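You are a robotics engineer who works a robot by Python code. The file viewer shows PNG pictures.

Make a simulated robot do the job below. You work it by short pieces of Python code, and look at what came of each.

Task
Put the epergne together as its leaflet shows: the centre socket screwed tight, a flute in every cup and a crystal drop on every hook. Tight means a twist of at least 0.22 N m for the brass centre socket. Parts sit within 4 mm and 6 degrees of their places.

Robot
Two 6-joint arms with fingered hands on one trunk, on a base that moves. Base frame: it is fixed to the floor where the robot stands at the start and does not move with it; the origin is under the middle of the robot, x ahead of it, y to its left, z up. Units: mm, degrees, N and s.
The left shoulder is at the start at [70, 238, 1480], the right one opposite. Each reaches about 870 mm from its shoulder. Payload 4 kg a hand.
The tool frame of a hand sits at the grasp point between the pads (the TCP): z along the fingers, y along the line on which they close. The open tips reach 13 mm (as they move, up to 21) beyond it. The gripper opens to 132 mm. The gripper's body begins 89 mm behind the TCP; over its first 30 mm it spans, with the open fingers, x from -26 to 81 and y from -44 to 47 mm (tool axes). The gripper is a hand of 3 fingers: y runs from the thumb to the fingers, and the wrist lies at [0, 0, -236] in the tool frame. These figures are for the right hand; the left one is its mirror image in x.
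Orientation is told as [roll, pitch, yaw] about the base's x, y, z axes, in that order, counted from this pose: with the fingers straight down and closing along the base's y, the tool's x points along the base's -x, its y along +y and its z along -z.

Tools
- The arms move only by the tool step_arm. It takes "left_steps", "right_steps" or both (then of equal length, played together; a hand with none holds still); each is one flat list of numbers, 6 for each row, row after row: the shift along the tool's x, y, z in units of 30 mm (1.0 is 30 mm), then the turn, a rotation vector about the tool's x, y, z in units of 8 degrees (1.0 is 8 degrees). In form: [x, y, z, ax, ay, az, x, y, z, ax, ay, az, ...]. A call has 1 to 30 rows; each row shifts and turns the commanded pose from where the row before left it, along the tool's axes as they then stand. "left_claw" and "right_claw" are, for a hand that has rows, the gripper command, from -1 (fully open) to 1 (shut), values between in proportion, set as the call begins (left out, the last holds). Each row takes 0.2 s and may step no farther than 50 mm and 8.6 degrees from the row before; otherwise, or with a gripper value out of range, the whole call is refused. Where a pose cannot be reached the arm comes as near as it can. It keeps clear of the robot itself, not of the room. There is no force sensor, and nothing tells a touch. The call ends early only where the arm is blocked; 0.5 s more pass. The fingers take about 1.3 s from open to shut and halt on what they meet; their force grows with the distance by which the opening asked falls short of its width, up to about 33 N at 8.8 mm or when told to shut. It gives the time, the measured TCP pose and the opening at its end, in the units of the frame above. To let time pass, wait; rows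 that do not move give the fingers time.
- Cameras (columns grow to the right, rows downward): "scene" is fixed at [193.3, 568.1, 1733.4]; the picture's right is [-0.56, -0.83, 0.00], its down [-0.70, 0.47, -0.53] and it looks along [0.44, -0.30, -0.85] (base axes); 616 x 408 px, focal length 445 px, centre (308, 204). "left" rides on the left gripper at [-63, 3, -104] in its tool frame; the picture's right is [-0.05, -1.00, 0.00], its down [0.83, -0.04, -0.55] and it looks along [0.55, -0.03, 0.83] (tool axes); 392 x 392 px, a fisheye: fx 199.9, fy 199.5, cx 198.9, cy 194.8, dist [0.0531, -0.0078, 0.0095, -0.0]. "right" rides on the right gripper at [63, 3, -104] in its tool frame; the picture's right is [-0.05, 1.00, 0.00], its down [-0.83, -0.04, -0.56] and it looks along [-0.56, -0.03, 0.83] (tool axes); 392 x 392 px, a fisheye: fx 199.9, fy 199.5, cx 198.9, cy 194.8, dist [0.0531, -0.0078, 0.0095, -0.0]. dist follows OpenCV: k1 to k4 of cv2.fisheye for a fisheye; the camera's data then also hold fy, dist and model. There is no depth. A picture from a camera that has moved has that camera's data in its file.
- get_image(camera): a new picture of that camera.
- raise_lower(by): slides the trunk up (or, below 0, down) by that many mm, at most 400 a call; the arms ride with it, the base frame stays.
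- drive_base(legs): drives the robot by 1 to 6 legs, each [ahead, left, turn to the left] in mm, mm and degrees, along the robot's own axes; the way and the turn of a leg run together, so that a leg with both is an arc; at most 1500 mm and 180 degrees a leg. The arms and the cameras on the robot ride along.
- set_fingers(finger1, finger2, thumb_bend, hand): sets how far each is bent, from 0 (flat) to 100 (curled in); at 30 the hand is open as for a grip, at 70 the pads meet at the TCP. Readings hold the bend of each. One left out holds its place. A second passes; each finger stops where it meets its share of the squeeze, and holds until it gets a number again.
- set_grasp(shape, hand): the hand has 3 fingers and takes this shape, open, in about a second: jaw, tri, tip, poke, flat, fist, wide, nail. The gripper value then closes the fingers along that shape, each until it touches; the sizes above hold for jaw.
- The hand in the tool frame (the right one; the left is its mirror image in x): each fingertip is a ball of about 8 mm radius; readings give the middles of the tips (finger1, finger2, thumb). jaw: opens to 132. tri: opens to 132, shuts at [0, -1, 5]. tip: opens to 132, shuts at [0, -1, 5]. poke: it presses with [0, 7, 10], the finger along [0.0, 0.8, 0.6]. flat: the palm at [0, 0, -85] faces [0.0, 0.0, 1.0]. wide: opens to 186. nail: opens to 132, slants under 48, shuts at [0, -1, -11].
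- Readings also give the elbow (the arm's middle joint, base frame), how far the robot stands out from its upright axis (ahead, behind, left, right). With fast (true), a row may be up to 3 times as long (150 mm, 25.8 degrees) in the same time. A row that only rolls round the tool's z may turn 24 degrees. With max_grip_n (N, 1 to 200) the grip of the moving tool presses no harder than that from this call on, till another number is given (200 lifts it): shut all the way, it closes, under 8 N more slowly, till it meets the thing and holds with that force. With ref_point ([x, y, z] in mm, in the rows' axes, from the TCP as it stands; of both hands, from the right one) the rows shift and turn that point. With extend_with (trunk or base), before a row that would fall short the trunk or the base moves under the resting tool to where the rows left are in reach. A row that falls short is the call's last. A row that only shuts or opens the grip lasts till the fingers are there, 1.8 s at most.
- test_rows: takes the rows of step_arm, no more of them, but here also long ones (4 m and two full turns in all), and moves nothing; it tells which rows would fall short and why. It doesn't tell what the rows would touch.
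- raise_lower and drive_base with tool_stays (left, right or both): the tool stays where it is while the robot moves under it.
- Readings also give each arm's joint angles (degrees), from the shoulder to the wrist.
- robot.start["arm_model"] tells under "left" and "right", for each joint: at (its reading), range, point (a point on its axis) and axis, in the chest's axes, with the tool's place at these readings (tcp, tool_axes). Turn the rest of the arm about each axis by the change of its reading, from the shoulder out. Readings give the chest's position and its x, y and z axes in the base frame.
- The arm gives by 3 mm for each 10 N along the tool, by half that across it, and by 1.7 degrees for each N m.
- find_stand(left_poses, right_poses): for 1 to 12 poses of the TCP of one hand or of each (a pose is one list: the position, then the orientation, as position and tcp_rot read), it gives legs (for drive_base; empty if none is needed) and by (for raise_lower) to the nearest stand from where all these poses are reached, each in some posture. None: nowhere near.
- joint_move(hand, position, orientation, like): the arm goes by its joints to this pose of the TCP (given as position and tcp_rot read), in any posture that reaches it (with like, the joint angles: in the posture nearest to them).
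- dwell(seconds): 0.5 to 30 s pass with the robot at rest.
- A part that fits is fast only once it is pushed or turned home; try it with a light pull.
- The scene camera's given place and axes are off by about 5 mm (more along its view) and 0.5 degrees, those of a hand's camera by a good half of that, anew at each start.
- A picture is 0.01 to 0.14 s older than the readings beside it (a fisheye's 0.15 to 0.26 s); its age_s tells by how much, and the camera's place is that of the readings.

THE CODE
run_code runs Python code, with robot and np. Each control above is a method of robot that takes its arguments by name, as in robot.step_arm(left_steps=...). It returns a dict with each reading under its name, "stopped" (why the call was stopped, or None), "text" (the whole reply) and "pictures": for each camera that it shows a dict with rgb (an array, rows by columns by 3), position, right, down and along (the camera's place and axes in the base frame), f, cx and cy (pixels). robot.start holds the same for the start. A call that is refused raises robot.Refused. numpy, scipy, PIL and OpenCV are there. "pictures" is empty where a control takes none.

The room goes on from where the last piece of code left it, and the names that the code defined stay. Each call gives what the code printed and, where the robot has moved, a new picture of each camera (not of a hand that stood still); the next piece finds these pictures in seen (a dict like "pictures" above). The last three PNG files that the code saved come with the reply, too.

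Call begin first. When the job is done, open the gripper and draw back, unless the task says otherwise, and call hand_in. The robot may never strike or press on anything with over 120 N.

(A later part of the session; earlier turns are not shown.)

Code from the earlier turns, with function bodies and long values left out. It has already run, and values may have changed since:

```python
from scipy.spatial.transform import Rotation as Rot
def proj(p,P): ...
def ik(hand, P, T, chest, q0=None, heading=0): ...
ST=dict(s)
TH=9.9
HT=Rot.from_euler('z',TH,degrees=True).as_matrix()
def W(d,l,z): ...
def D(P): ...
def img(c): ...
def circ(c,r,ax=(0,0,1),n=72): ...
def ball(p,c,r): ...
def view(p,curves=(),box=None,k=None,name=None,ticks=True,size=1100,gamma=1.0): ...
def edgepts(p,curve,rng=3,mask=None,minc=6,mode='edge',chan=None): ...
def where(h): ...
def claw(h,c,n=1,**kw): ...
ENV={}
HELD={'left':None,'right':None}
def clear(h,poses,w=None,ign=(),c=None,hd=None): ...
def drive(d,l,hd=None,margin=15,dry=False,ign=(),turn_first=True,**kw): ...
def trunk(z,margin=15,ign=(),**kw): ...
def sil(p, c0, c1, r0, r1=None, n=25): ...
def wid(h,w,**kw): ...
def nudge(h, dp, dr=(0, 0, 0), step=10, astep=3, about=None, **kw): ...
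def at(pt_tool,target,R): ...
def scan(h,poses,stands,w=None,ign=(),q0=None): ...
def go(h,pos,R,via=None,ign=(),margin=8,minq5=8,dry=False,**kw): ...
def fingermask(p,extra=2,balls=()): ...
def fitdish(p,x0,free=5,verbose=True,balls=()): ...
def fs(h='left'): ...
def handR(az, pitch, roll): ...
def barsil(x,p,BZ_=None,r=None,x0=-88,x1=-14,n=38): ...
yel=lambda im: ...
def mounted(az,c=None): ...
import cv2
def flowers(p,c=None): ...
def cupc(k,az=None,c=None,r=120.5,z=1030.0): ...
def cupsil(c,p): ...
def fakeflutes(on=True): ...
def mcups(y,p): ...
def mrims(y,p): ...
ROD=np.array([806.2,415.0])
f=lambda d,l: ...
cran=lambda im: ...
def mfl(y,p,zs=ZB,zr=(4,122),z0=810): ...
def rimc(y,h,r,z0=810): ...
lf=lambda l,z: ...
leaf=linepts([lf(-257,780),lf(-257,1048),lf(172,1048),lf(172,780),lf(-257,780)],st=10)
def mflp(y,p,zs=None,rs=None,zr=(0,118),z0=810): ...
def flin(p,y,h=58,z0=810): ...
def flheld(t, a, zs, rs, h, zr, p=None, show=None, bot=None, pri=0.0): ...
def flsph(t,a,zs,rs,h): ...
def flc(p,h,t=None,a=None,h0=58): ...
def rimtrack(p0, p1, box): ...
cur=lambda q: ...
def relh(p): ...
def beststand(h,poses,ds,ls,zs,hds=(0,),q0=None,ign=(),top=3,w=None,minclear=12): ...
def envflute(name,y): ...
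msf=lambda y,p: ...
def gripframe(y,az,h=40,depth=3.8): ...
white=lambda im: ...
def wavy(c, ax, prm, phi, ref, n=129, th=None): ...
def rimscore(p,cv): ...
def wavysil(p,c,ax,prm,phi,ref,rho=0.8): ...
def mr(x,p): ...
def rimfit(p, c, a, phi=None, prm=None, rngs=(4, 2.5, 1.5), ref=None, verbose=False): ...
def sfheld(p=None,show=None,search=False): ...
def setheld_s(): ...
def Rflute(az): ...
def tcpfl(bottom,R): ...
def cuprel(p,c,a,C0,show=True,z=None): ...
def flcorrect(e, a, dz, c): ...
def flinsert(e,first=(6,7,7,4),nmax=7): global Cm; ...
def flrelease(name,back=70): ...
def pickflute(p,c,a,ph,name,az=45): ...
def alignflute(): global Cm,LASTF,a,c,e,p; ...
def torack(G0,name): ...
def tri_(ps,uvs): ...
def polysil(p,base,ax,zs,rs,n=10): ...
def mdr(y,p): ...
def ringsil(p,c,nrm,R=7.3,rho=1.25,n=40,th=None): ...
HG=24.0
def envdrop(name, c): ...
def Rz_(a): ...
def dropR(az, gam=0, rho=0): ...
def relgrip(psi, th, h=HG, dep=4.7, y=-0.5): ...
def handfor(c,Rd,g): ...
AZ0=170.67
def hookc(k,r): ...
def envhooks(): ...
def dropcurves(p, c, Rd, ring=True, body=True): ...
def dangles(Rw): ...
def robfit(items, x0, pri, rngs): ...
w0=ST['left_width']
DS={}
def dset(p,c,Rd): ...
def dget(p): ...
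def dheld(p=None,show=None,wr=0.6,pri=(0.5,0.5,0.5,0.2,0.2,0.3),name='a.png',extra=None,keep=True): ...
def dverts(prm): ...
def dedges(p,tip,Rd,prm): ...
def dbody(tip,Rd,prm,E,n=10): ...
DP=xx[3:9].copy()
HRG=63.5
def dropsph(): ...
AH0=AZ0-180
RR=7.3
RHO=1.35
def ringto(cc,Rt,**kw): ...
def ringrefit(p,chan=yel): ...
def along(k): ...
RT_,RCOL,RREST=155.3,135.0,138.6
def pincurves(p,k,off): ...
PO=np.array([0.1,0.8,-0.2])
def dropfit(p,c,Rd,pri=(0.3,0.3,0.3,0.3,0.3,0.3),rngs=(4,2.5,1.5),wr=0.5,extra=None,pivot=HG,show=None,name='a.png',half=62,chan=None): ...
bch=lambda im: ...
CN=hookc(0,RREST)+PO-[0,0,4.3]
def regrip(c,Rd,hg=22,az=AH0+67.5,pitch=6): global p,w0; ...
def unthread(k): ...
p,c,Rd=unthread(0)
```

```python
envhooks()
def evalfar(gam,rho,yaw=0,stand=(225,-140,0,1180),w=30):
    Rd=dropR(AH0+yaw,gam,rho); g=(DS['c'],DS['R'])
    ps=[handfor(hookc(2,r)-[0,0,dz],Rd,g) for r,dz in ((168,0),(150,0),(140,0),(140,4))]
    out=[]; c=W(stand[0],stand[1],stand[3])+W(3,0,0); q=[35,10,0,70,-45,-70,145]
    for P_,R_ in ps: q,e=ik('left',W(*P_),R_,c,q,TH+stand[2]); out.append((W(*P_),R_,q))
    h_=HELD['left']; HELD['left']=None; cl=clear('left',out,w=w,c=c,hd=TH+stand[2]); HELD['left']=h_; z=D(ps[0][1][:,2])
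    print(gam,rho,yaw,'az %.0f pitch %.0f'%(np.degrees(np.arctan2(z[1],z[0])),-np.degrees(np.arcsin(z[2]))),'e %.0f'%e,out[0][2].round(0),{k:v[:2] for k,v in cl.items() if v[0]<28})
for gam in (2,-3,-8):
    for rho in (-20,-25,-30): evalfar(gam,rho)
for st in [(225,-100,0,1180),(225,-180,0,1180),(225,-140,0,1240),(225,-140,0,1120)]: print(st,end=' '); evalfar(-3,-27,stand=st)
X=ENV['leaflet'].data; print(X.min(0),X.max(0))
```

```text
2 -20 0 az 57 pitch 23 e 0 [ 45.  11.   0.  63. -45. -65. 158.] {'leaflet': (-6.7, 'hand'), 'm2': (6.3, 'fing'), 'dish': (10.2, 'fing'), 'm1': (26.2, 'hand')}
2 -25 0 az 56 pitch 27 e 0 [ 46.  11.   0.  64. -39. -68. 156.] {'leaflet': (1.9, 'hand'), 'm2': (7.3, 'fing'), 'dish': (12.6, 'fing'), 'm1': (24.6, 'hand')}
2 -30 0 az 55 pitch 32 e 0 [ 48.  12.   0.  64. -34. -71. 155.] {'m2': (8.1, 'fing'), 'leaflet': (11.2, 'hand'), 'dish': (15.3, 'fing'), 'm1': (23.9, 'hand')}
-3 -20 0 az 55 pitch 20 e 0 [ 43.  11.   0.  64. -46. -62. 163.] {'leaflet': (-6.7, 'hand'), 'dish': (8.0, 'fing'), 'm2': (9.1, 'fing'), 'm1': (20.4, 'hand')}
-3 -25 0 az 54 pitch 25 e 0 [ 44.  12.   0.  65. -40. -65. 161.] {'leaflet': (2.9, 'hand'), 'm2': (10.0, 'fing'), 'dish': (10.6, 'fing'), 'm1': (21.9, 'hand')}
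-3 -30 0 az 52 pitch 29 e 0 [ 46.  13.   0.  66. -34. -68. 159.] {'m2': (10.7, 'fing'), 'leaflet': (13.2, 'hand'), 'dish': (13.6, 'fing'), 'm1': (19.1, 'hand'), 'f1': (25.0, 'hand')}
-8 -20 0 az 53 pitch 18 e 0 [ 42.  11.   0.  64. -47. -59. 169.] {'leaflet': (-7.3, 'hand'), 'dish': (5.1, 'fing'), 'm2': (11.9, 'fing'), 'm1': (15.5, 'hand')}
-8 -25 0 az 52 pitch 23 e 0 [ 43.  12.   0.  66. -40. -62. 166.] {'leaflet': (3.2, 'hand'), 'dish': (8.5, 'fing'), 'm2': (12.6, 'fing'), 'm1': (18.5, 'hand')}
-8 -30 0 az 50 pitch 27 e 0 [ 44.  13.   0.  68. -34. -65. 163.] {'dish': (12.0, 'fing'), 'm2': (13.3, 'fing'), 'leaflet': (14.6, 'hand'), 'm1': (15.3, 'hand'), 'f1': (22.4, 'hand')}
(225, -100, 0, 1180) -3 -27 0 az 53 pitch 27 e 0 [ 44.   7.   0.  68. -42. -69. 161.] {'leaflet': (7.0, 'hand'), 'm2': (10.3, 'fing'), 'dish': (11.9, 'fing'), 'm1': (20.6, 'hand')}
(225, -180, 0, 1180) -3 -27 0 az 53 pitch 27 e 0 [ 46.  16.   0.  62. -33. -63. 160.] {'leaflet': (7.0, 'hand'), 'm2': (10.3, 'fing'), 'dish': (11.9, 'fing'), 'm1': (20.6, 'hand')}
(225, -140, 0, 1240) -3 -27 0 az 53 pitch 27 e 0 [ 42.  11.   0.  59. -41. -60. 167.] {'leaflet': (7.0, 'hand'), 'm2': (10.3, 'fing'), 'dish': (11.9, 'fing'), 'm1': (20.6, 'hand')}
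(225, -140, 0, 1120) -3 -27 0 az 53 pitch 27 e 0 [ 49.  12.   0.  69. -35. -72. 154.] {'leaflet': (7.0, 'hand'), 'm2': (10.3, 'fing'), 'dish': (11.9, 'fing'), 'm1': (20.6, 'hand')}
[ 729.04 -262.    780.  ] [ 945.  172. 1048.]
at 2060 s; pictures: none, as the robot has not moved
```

```python
for yaw in (0,-2,-4):
    for gam,rho in ((0,-30),(0,-33),(-3,-30)): evalfar(gam,rho,yaw,stand=(225,-140,0,1160))
RFAR=dropR(AH0-2,-1,-31)
Pf,Rf=handfor(hookc(2,175),RFAR,(DS['c'],DS['R'])); print(Pf,D(W(*Pf)-236*Rf[:,2]))
# way in from above
h_=HELD['left']
for off in ((0,0,0),(8,-4,25),(15,-10,60),(15,-20,110),(0,-40,170),(-60,-70,220),(-150,-90,240)):
    print(off,end=' '); scan('left',[(Pf+off,Rf)],[(225,-140,0,1250)],w=17,q0=[35,10,0,70,-45,-70,145])
```

```text
0 -30 0 az 54 pitch 31 e 0 [ 48.  12.   0.  66. -33. -72. 155.] {'m2': (9.1, 'fing'), 'leaflet': (12.1, 'hand'), 'dish': (14.8, 'fing'), 'm1': (21.8, 'hand'), 'f1': (26.9, 'hand')}
0 -33 0 az 53 pitch 33 e 0 [ 49.  13.   0.  66. -30. -74. 154.] {'m2': (9.6, 'fing'), 'dish': (16.7, 'fing'), 'leaflet': (18.4, 'hand'), 'f1': (19.4, 'hand'), 'm1': (21.9, 'hand')}
-3 -30 0 az 52 pitch 29 e 0 [ 47.  13.   0.  67. -33. -70. 157.] {'m2': (10.7, 'fing'), 'leaflet': (13.2, 'hand'), 'dish': (13.6, 'fing'), 'm1': (19.1, 'hand'), 'f1': (25.0, 'hand')}
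0 -30 -2 az 52 pitch 31 e 0 [ 47.  13.   0.  68. -31. -72. 153.] {'m2': (8.1, 'fing'), 'dish': (14.2, 'fing'), 'm1': (16.0, 'hand'), 'leaflet': (18.7, 'hand'), 'f1': (20.5, 'hand')}
0 -33 -2 az 51 pitch 33 e 0 [ 48.  14.   0.  68. -28. -74. 152.] {'m2': (8.5, 'fing'), 'f1': (13.8, 'hand'), 'dish': (16.1, 'fing'), 'm1': (16.3, 'hand'), 'leaflet': (24.7, 'hand')}
-3 -30 -2 az 50 pitch 29 e 0 [ 46.  14.   0.  69. -30. -70. 155.] {'m2': (9.5, 'fing'), 'dish': (13.1, 'fing'), 'm1': (13.2, 'hand'), 'f1': (18.6, 'hand'), 'leaflet': (19.9, 'hand')}
0 -30 -4 az 50 pitch 31 e 0 [ 46.  14.   0.  70. -28. -71. 151.] {'m2': (6.7, 'fing'), 'm1': (10.1, 'hand'), 'dish': (13.8, 'fing'), 'f1': (14.1, 'hand'), 'leaflet': (25.3, 'hand')}
0 -33 -4 az 49 pitch 33 e 0 [ 47.  15.   0.  70. -25. -73. 150.] {'m2': (7.3, 'fing'), 'f1': (8.3, 'hand'), 'm1': (10.7, 'hand'), 'dish': (15.5, 'fing')}
-3 -30 -4 az 48 pitch 29 e 0 [ 45.  15.   0.  71. -28. -69. 153.] {'m1': (7.2, 'hand'), 'm2': (8.3, 'fing'), 'f1': (12.2, 'hand'), 'dish': (12.7, 'fing'), 'leaflet': (26.6, 'hand')}
[973.35 361.96 963.03] [ 845.86  205.21 1084.98]
(0, 0, 0) (225, -140, 0, 1250) err 0 [ 44.  12.   0.  58. -34. -61. 162.] [ 44.  12.   0.  58. -34. -61. 162.] minq5 61 {'m2': (10.1, 'fing'), 'leaflet': (16.9, 'hand'), 'f1': (32.0, 'hand'), 'f2': (35.2, 'cam')}
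(8, -4, 25) (225, -140, 0, 1250) err 0 [ 46.  12.   0.  58. -34. -63. 161.] [ 46.  12.   0.  58. -34. -63. 161.] minq5 63 {'m2': (6.1, 'fing'), 'leaflet': (23.5, 'hand'), 'f2': (28.5, 'cam'), 'f1': (35.3, 'hand')}
(15, -10, 60) (225, -140, 0, 1250) err 0 [ 50.  11.   0.  59. -34. -66. 158.] [ 50.  11.   0.  59. -34. -66. 158.] minq5 66 {'m2': (20.3, 'fing'), 'f2': (25.5, 'fing'), 'f1': (42.2, 'arm')}
(15, -20, 110) (225, -140, 0, 1250) err 0 [ 53.  10.   0.  63. -33. -72. 154.] [ 53.  10.   0.  63. -33. -72. 154.] minq5 72 {'f2': (24.9, 'fing')}
(0, -40, 170) (225, -140, 0, 1250) err 0 [ 55.   9.   0.  70. -34. -80. 148.] [ 55.   9.   0.  70. -34. -80. 148.] minq5 80 {'f2': (37.1, 'fing')}
(-60, -70, 220) (225, -140, 0, 1250) err 0 [ 52.   6.   0.  89. -36. -94. 140.] [ 52.   6.   0.  89. -36. -94. 140.] minq5 94 {}
(-150, -90, 240) (225, -140, 0, 1250) err 0 [  45.    4.    0.  112.  -39. -106.  131.] [  45.    4.    0.  112.  -39. -106.  131.] minq5 106 {}
at 2060 s; pictures: none, as the robot has not moved
```

```python
RFAR=dropR(AH0-1.5,-1,-31); Pf,Rf=handfor(hookc(2,175),RFAR,(DS['c'],DS['R']))
nudge('left',(-25,-45,5),step=10); nudge('left',(0,-50,20),step=12)
trunk(1330)
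go('left',[625,330,1195],Rf,step=12,astep=3)
drive(100,-230,0); drive(224,-230,0); where('left')
kw=dict(wr=0,pri=(0.4,1.5,0.5,1.5,0.1,1.5))
p,c,Rd=dheld(keep=False,**kw)
go('left',Pf+[-30,-150,200],Rf,step=12)
drive(224,-140,0); where('left')
go('left',Pf+[22,-22,110],Rf,step=10)
trunk(1230,tool_stays='left')
p,c,Rd=dheld(keep=False,show=[],**kw)
```

```text
base d 35 l -141 heading -0.1 chest z 1329
base d 100 l -227 heading 0.2 chest z 1330
base d 227 l -232 heading 0.0 chest z 1330
left dlz [ 813.4  235.9 1197.3] rpy [-30.8 -53.   88. ] w 15.4 q [30.4, 19.8, 0.0, 114.5, -23.3, -100.9, 145.0]
ring [ 818.7  260.3 1228.4] az,gam,rho [-10.7  -1.3 -30.9] change [ 0.3 -0.1 -0.5  0.  -0.5 -0. ] grip pt [-1.1  0.5  5.1] good [26, 20]
base d 221 l -137 heading -0.1 chest z 1329
left dlz [ 938.8  304.4 1162.3] rpy [-30.8 -52.9  88. ] w 15.4 q [44.8, 7.2, 0.0, 81.2, -35.2, -81.8, 149.9]
base d 221 l -138 heading -0.1 chest z 1231
ring [1000.9  364.6 1106.2] az,gam,rho [-11.7   0.2 -30.8] change [-0.   0.3 -0.2  0.1  1.3  0. ] grip pt [-1.5  0.9  5.2] good [21, 43]
at 2084 s; pictures: scene, right, left, a.png
```

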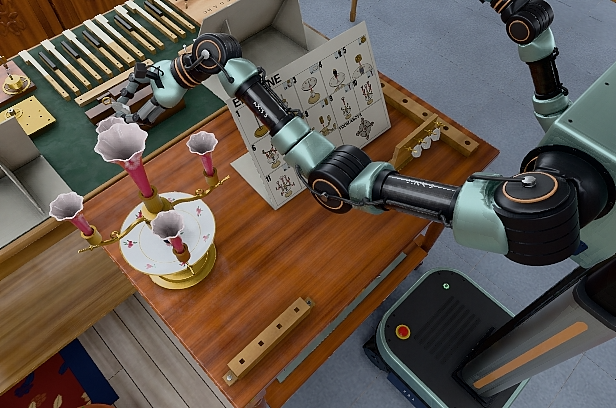

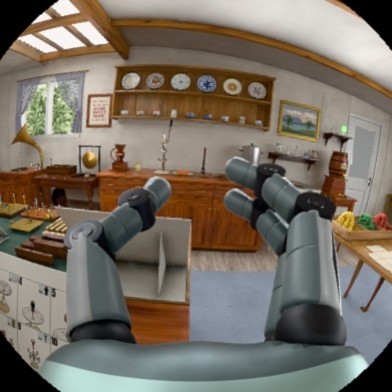

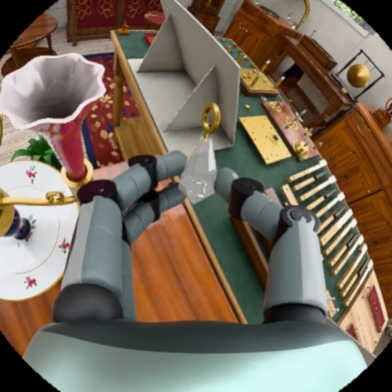

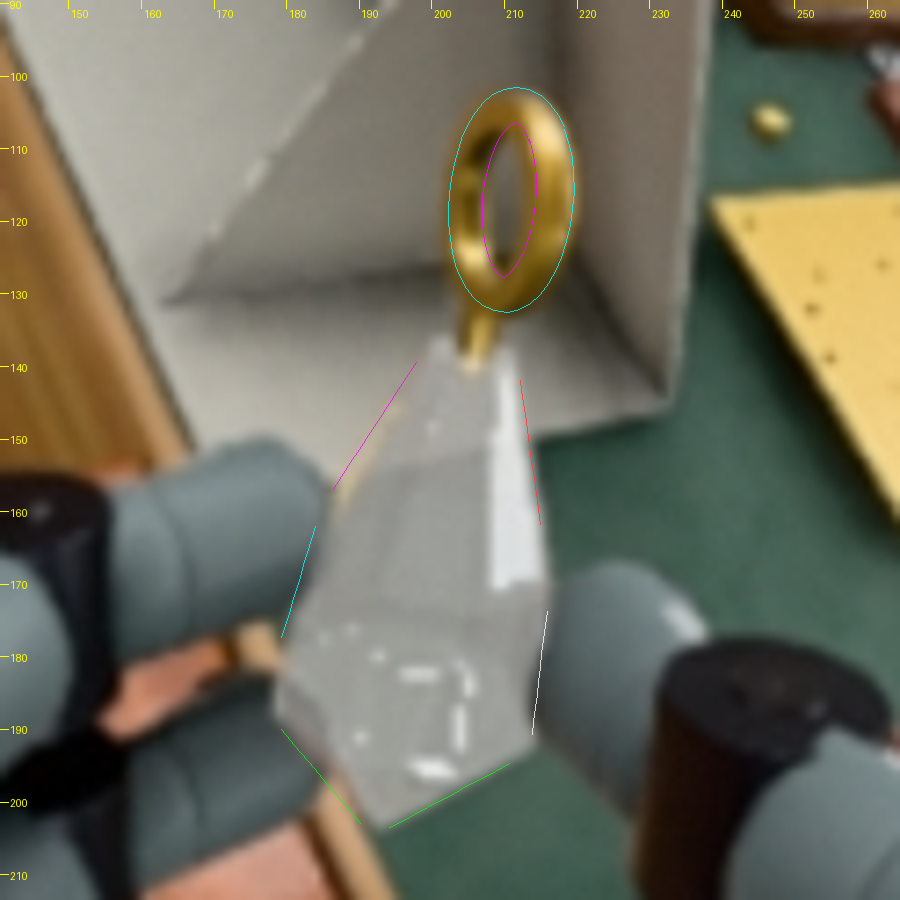

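```python
c,Rd=dget(p); q=dict(p); q['mask']=None
v=c-p['position']; v/=np.linalg.norm(v); u1=np.cross(v,Rd[:,2]); u1/=np.linalg.norm(u1); u2=np.cross(u1,v)
m=lambda x,p:ringsil(p,c+x[0]*u1+x[1]*u2+x[2]*v,(Rd@Rz_(x[3]))[:,0],RR,x[4])
for ch in (yel,None): print(robfit([(q,m,1.0,{'chan':ch})],[0,0,0,0,1.35],[.1,.1,.05,.02,.5],(2.5,1.5,1.5)).round(2))
c,Rd=ringrefit(p)
Ro=handR(62,12,0)
go('right',[880,-165,1175],Ro,dry=True)
```

```text
[ 0.55 -0.4   7.78  2.03  1.66]
[ 0.59 -0.49  3.69  0.94  1.7 ]
ring moved (right, up) [ 0.56 -0.04]
err 0.0 minq5 36 dq 5 qend [ 43.  -2.   0.  93.  59. -81.  52.] clear {}
at 2084 s; pictures: scene
```

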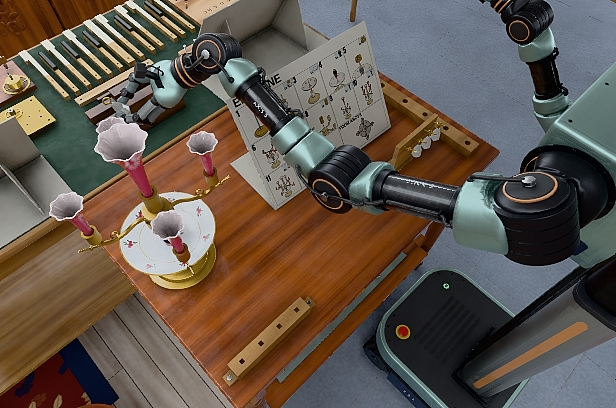

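```python
go('right',[880,-165,1175],Ro,step=25,astep=6)
S0=img('scene'); PR0=fs('right')
dropsph(); Pf,Rf=handfor(hookc(2,175),RFAR,(DS['c'],DS['R']))
go('left',Pf+[20,-8,35],Rf,step=8,dry=True)
go('left',Pf+[20,-8,35],Rf,step=8)
p=fs(); c,Rd=dget(p); pr=fs('right')
view(p,pincurves(p,2,np.zeros(3)),(150,170,90),name='a.png',size=900)
w_=D(p['P']-236*p['R'][:,2]); print('wrist',w_)
view(pr,[leaf,ball(pr,W(*w_),50)],(*proj(pr,W(880,190,1070)[None])[0],60),name='b.png',size=900)
```

```text
err 0.0 minq5 64 dq 2 qend [ 52.  11.   0.  55. -35. -64. 160.] clear {'m2': (18.0, 'fing', 6), 'leaflet': (23.9, 'hand', 6), 'f2': (28.9, 'fing', 5)}
wrist [ 868.21  195.92 1119.7 ]
at 2091 s; pictures: scene, right, left, a.png, b.png
```

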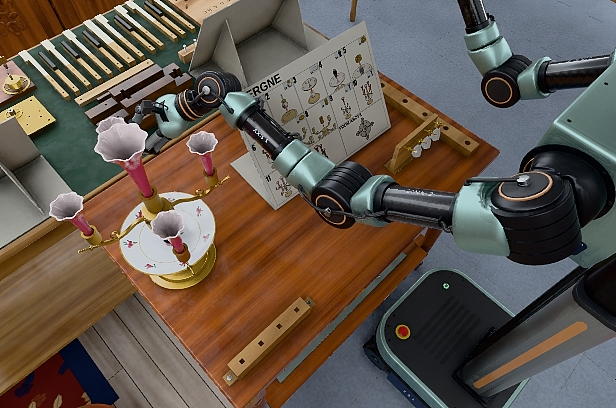

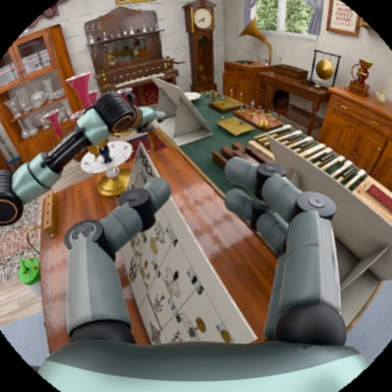

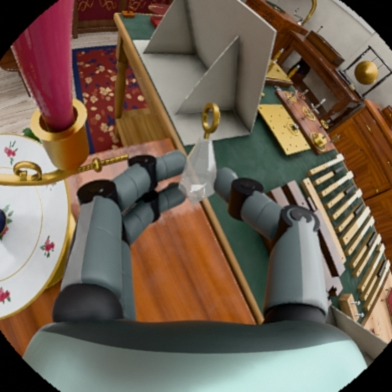

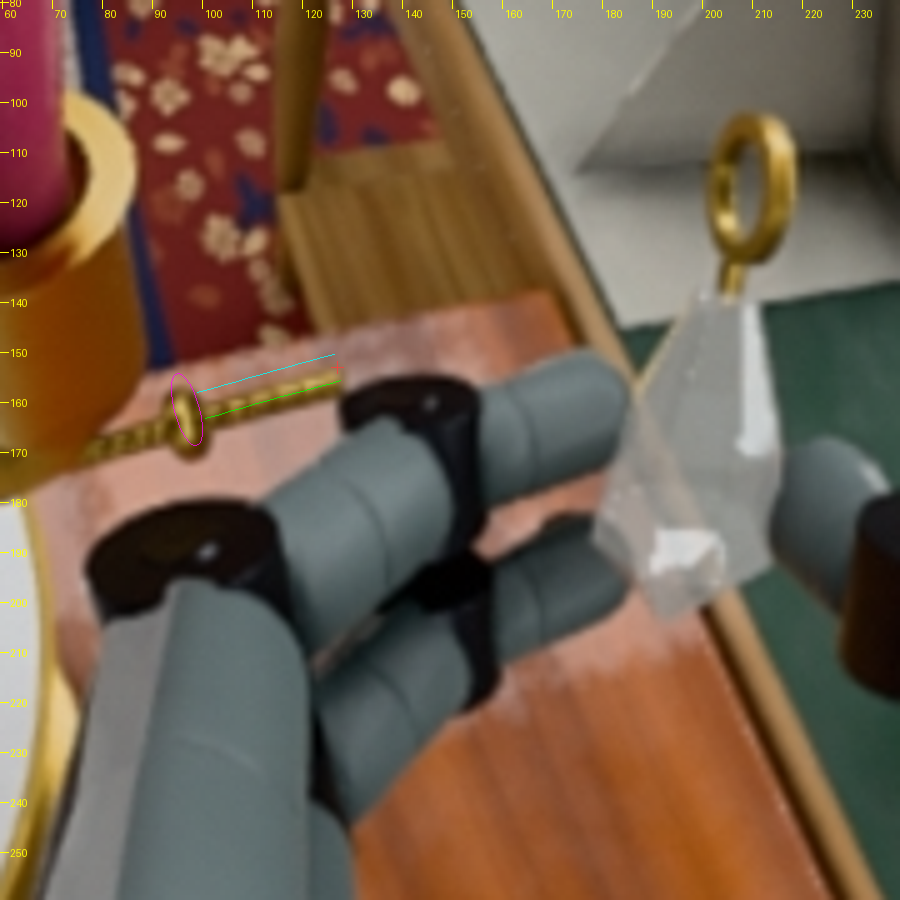

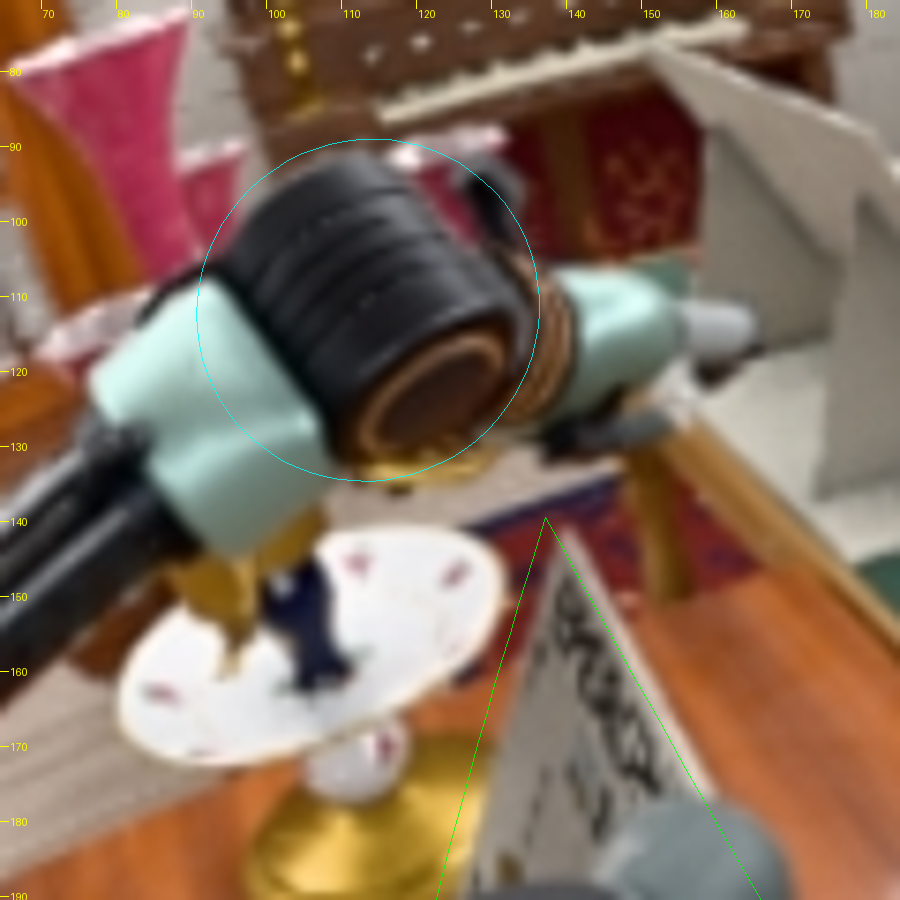

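```python
PV=[p]
go('left',Pf,Rf,via=[(Pf+[13,-5,8],Rf)],step=6,margin=6)
p=fs(); PV.append(p); c,Rd=dget(p); pr=fs('right')
def pinfit(p,k,off0=np.zeros(3),pri=(0.3,0.3,0.3),rngs=(4,2.5,1.5),ring=None):
    q=dict(p); m=fingermask(p,extra=0.5)
    if ring is not None:
        for pt in circ(ring[0],RR,ring[1][:,0],n=40): cv2.fillPoly(m,[proj(p,ball(p,pt,2.6)).astype(np.int32)],0)
    q['mask']=m
    def mm(x,p):
        tip,base=hookc(k,RT_-0.7)+x,hookc(k,RCOL+3.5)+x; ax=W(*(tip-base)); ax/=np.linalg.norm(ax)
        out=sil(p,W(*base),W(*tip),1.85,n=14)+sil(p,W(*(hookc(k,122)+x)),W(*(hookc(k,RCOL-3)+x)),1.6,n=8)
        out.append(ringsil(p,W(*(hookc(k,RCOL)+x)),ax,3.6,1.5,n=24)[0]); out.append(ringsil(p,W(*(hookc(k,RCOL)+x)),ax,3.6,1.5,n=24)[1])
        # keep the outer one only
        a_,b_=out[-2:]; cc=proj(p,W(*(hookc(k,RCOL)+x))[None])[0]
        keep=a_ if np.linalg.norm(proj(p,a_)-cc,axis=1).mean()>np.linalg.norm(proj(p,b_)-cc,axis=1).mean() else b_
        return out[:-2]+[keep]
    return (q,mm,1.0,{})
its=[pinfit(PV[0],2),pinfit(PV[1],2,ring=(c,Rd))]
for it in its: print(robfit([it],np.zeros(3),[.3,.3,.3],(4,2.5,1.5)).round(2))
off=robfit(its,np.zeros(3),[.2,.2,.2],(4,2.5,1.5)); print('both',off.round(2))
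for pp in PV: print(fitdish(pp,[*ROD,879.5,0,0],free=3,verbose=False)[:3]-[*ROD,879.5])
view(p,its[1][1](off,p)+ringsil(p,c,Rd[:,0],RR,RHO),(180,130,50),name='a.png',size=1000)
w_=D(p['P']-236*p['R'][:,2]); view(pr,[leaf],(*proj(pr,W(880,190,1070)[None])[0],60),name='b.png',size=700)
```

```text
[-0.59 -2.68  0.71]
[ 1.45 -1.49  0.26]
both [-0.74 -5.71  6.1 ]
[-0.12  0.03 -2.58]
[-1.09  0.22 -1.42]
at 2094 s; pictures: scene, left, a.png, b.png
```

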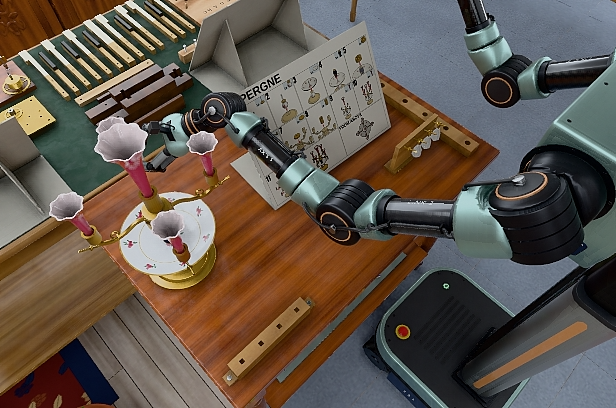

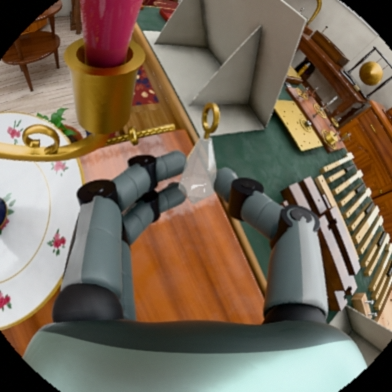

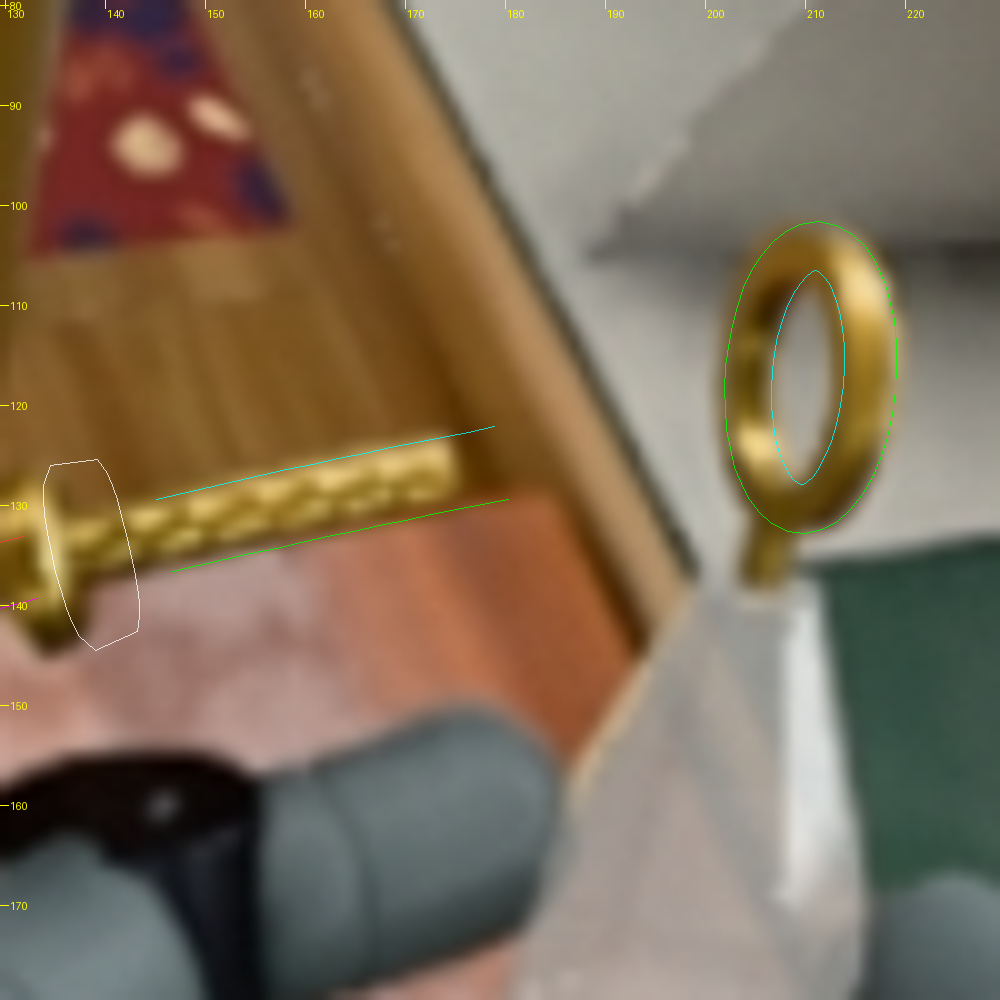

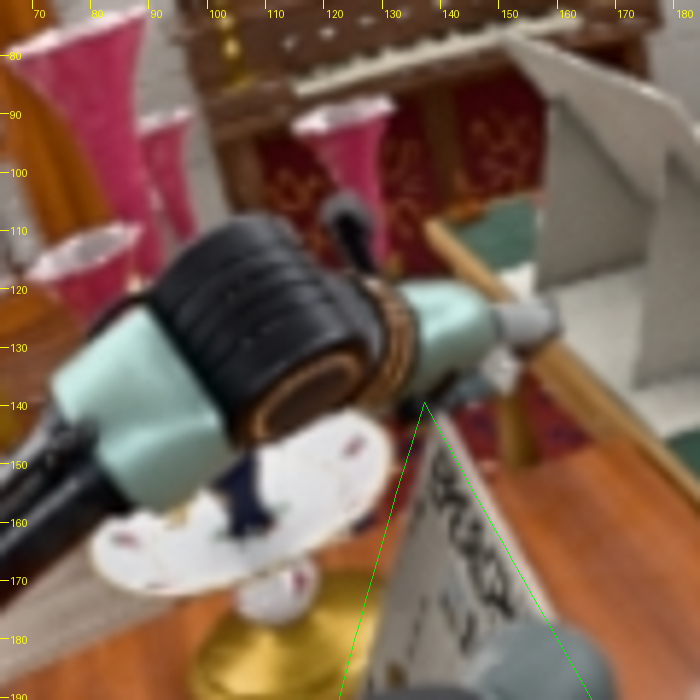

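```python
def hookfit(p,k,ring=None,show=True,name='a.png',box=None):
    it=pinfit(p,k,ring=ring); q=it[0]; az=AZ0+90*k
    def mcup(x,p):
        c=cupc(k,r=120.1,z=1029.4)+x; w_=D(p['position'])-c; a0=np.arctan2(w_[1],w_[0]); th=a0+np.linspace(-1.9,1.9,30)
        lip=np.array([W(c[0]+13.6*np.cos(t),c[1]+13.6*np.sin(t),c[2]) for t in th])
        return [lip]+sil(p,W(*(c-[0,0,28])),W(*(c-[0,0,5])),11.9,n=12)
    def mbar(x,p):
        xx_=mounted(az); xx_[2]-=0.3; xx_[:3]+=x; xx_[:2]-=0.9*np.array([np.cos(np.radians(az)),np.sin(np.radians(az))]); return barsil(xx_,p,x0=-80,x1=-14,n=24)
    off=robfit([it,(q,mcup,0.8,{}),(q,mbar,0.6,{})],np.zeros(3),[.3,.3,.3],(4,2.5,1.5))
    u=np.array([np.cos(np.radians(az)),np.sin(np.radians(az)),0]); print('pin offset',off.round(2),'radial %.1f tang %.1f'%(off@u,off@[-u[1],u[0],0]))
    if show: view(p,it[1](off,p)+mcup(off,p)+mbar(off,p)+([] if ring is None else ringsil(p,ring[0],ring[1][:,0],RR,RHO)),box or (130,110,105),name=name,size=1150)
    return off
off=hookfit(p,2,ring=(c,Rd),box=(0,30,230,200))
off0=hookfit(PV[0],2,name='b.png',box=(0,70,200,220))
```

```text
pin offset [-1.65 -1.89  0.61] radial -1.3 tang -2.1
pin offset [-0.43 -2.24 -0.  ] radial -0.1 tang -2.3
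at 2094 s; pictures: a.png, b.png
```

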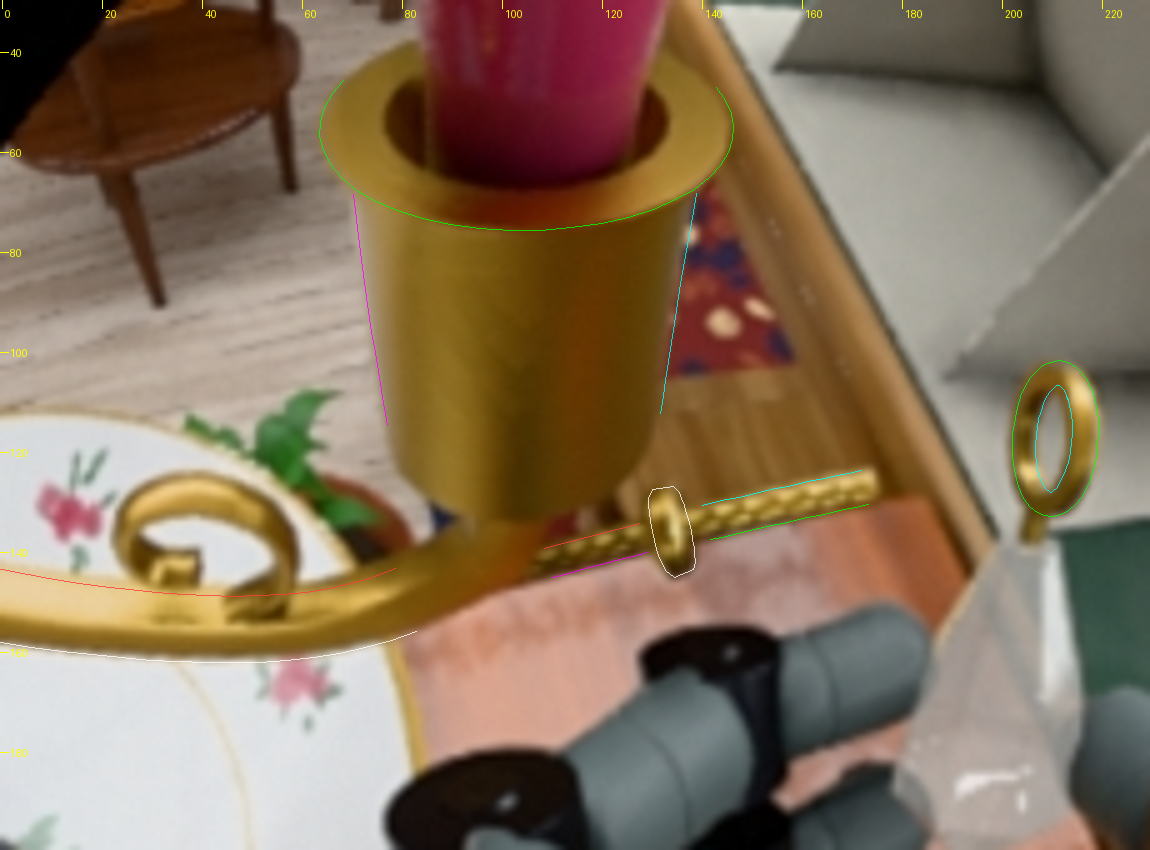

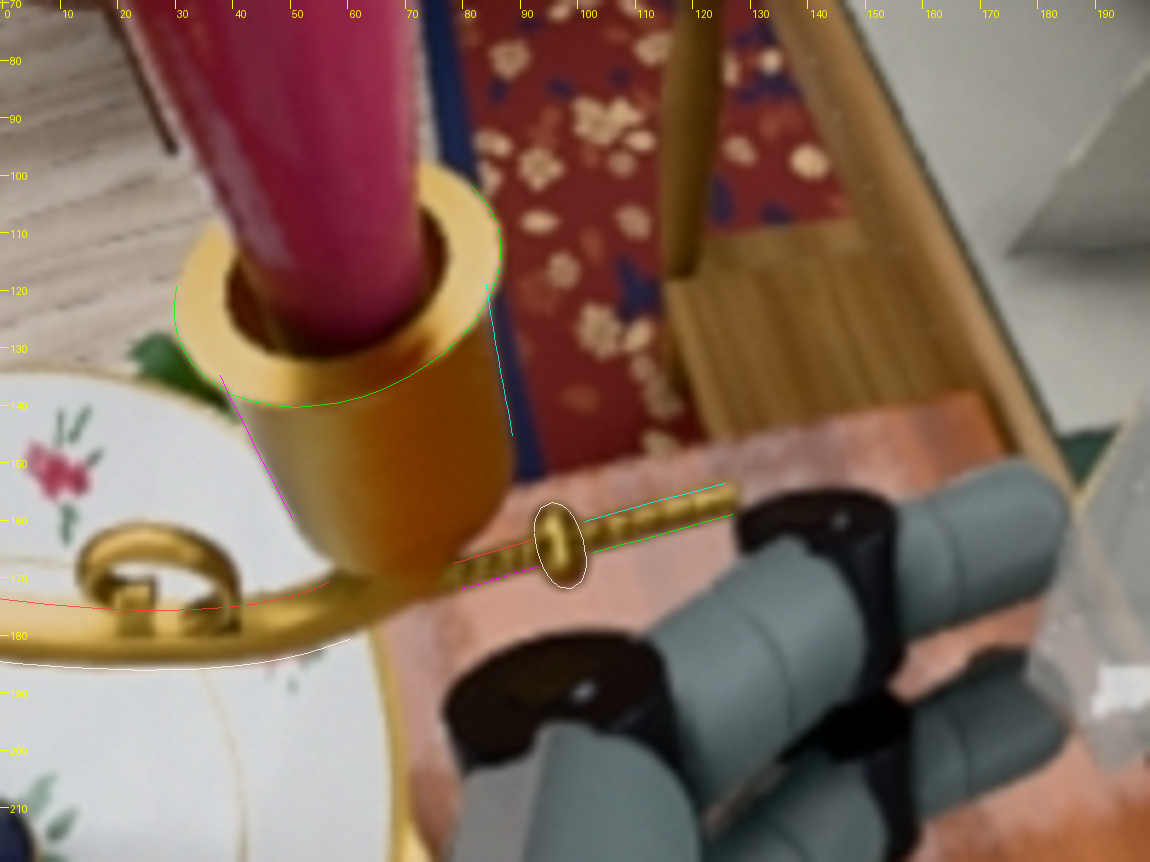

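```python
import inspect
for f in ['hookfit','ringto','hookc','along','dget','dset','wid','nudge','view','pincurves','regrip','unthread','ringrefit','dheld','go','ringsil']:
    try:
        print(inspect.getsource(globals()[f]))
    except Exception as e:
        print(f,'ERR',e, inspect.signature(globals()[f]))
print(where())
```

```text
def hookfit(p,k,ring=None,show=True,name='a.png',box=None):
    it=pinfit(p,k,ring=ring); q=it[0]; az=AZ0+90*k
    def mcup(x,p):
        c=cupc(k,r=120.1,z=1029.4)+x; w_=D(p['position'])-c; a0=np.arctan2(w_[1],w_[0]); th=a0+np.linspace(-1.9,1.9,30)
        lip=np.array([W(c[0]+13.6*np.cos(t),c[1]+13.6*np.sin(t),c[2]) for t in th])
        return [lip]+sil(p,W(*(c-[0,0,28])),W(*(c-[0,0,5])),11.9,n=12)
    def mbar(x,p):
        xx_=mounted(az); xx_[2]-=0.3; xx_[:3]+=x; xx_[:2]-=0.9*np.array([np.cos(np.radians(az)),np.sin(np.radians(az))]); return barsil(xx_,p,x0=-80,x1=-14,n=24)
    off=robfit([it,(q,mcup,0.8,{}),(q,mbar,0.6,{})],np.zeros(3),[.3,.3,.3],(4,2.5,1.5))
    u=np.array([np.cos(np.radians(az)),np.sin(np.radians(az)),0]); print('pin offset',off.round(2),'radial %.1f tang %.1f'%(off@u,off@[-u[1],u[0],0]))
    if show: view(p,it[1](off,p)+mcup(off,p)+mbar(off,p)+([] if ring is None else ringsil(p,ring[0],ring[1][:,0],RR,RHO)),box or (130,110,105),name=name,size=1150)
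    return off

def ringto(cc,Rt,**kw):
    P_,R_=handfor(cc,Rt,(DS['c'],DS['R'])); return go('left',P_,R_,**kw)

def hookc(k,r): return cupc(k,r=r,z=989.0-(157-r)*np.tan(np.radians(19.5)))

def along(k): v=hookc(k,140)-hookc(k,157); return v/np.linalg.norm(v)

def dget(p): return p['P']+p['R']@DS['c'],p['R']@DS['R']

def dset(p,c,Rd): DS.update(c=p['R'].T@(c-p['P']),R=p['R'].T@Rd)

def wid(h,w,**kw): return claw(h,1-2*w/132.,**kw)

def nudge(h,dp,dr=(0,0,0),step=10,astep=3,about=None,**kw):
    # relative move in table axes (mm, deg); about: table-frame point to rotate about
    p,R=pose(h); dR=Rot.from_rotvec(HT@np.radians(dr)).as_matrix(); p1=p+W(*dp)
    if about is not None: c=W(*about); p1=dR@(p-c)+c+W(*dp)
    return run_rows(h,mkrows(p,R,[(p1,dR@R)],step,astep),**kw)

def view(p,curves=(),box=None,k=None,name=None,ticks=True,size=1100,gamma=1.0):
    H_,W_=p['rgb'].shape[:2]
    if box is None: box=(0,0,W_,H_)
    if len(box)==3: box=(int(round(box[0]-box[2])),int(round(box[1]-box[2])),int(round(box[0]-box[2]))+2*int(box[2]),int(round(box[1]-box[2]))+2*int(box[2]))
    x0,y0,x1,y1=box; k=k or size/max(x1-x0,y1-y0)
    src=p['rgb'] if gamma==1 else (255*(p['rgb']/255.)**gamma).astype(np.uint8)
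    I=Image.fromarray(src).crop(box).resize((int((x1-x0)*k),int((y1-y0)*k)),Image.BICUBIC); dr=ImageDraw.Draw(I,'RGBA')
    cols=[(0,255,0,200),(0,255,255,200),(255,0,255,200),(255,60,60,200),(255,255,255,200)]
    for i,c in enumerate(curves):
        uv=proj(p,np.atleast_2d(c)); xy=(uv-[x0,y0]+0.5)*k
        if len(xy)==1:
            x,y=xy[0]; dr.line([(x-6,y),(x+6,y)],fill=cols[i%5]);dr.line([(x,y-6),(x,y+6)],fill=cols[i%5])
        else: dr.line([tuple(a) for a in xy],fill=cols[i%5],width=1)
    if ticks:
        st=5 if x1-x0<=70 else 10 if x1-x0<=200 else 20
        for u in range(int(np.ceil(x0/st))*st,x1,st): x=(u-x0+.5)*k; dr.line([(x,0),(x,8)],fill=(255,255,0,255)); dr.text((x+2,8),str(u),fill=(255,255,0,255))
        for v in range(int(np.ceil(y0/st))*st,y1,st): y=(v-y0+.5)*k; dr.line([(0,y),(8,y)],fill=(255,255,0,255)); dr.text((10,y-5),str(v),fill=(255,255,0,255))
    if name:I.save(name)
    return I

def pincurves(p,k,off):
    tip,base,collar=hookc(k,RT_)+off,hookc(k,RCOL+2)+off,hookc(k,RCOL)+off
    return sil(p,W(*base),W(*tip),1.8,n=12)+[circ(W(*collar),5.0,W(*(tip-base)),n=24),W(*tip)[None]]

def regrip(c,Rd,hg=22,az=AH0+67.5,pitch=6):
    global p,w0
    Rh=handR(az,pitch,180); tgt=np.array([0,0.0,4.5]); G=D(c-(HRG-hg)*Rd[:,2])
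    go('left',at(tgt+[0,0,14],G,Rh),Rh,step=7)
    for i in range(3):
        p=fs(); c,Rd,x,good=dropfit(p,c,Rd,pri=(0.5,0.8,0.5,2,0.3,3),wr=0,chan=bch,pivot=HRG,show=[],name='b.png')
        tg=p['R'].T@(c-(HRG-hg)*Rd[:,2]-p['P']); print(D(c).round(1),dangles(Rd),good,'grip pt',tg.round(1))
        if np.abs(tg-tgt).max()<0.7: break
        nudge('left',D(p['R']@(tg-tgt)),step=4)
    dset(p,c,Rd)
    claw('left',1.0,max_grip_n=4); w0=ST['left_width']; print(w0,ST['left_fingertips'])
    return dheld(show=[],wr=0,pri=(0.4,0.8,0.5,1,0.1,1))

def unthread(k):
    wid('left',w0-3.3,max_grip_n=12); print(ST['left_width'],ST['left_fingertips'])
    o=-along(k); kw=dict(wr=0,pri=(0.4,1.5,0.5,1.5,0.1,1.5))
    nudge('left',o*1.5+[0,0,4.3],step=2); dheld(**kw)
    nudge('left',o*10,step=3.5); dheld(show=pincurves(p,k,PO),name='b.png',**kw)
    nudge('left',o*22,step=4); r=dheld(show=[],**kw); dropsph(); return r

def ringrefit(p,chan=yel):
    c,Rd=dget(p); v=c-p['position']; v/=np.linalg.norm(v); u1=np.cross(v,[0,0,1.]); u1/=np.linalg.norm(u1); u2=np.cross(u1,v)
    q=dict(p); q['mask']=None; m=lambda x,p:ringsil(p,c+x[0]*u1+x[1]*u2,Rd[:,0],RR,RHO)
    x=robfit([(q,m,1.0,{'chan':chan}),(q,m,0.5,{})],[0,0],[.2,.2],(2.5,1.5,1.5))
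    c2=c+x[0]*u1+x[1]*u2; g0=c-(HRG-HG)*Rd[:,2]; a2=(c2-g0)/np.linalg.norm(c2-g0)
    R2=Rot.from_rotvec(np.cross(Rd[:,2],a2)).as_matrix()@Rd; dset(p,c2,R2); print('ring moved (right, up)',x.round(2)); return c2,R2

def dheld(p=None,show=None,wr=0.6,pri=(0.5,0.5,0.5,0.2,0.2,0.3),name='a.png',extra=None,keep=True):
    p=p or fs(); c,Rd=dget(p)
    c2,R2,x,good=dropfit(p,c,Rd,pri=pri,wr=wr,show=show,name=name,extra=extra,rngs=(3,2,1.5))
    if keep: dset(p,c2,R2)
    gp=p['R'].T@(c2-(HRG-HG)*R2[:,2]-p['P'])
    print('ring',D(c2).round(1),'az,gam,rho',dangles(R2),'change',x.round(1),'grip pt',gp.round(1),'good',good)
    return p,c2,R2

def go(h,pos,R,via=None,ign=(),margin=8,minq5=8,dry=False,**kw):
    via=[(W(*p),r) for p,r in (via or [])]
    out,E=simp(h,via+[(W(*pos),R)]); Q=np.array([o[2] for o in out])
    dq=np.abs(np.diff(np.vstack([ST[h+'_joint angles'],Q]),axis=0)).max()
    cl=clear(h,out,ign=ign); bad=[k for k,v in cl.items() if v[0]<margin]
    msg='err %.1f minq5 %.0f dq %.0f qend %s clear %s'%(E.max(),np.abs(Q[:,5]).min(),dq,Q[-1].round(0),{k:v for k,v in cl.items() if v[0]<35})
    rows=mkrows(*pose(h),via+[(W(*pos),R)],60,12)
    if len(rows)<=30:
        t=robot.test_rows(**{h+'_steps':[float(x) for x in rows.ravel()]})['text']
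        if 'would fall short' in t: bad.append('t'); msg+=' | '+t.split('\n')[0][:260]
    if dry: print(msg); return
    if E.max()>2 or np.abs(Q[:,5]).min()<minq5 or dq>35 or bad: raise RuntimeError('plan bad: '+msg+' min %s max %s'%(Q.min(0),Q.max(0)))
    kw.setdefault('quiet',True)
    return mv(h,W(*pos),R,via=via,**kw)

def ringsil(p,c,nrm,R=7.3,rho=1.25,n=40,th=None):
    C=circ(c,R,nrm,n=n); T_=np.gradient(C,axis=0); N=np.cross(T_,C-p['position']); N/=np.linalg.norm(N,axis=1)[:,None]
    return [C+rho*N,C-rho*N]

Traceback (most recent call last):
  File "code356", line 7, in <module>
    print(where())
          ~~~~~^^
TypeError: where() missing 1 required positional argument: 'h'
at 2094 s; pictures: none, as the robot has not moved
```

```python
p=fs(); c,Rd=dget(p); print('ring',D(c).round(1),dangles(Rd),'hook175',hookc(2,175).round(1))
off=hookfit(p,2,ring=(c,Rd))
view(p,name='b.png',size=900)
```

```text
ring [977.6 387.  995.2] [-10.5  -1.1 -31.2] hook175 [978.9 386.6 995.4]
pin offset [-1.72 -1.67  0.38] radial -1.4 tang -1.9
at 2094 s; pictures: scene, a.png, b.png
```

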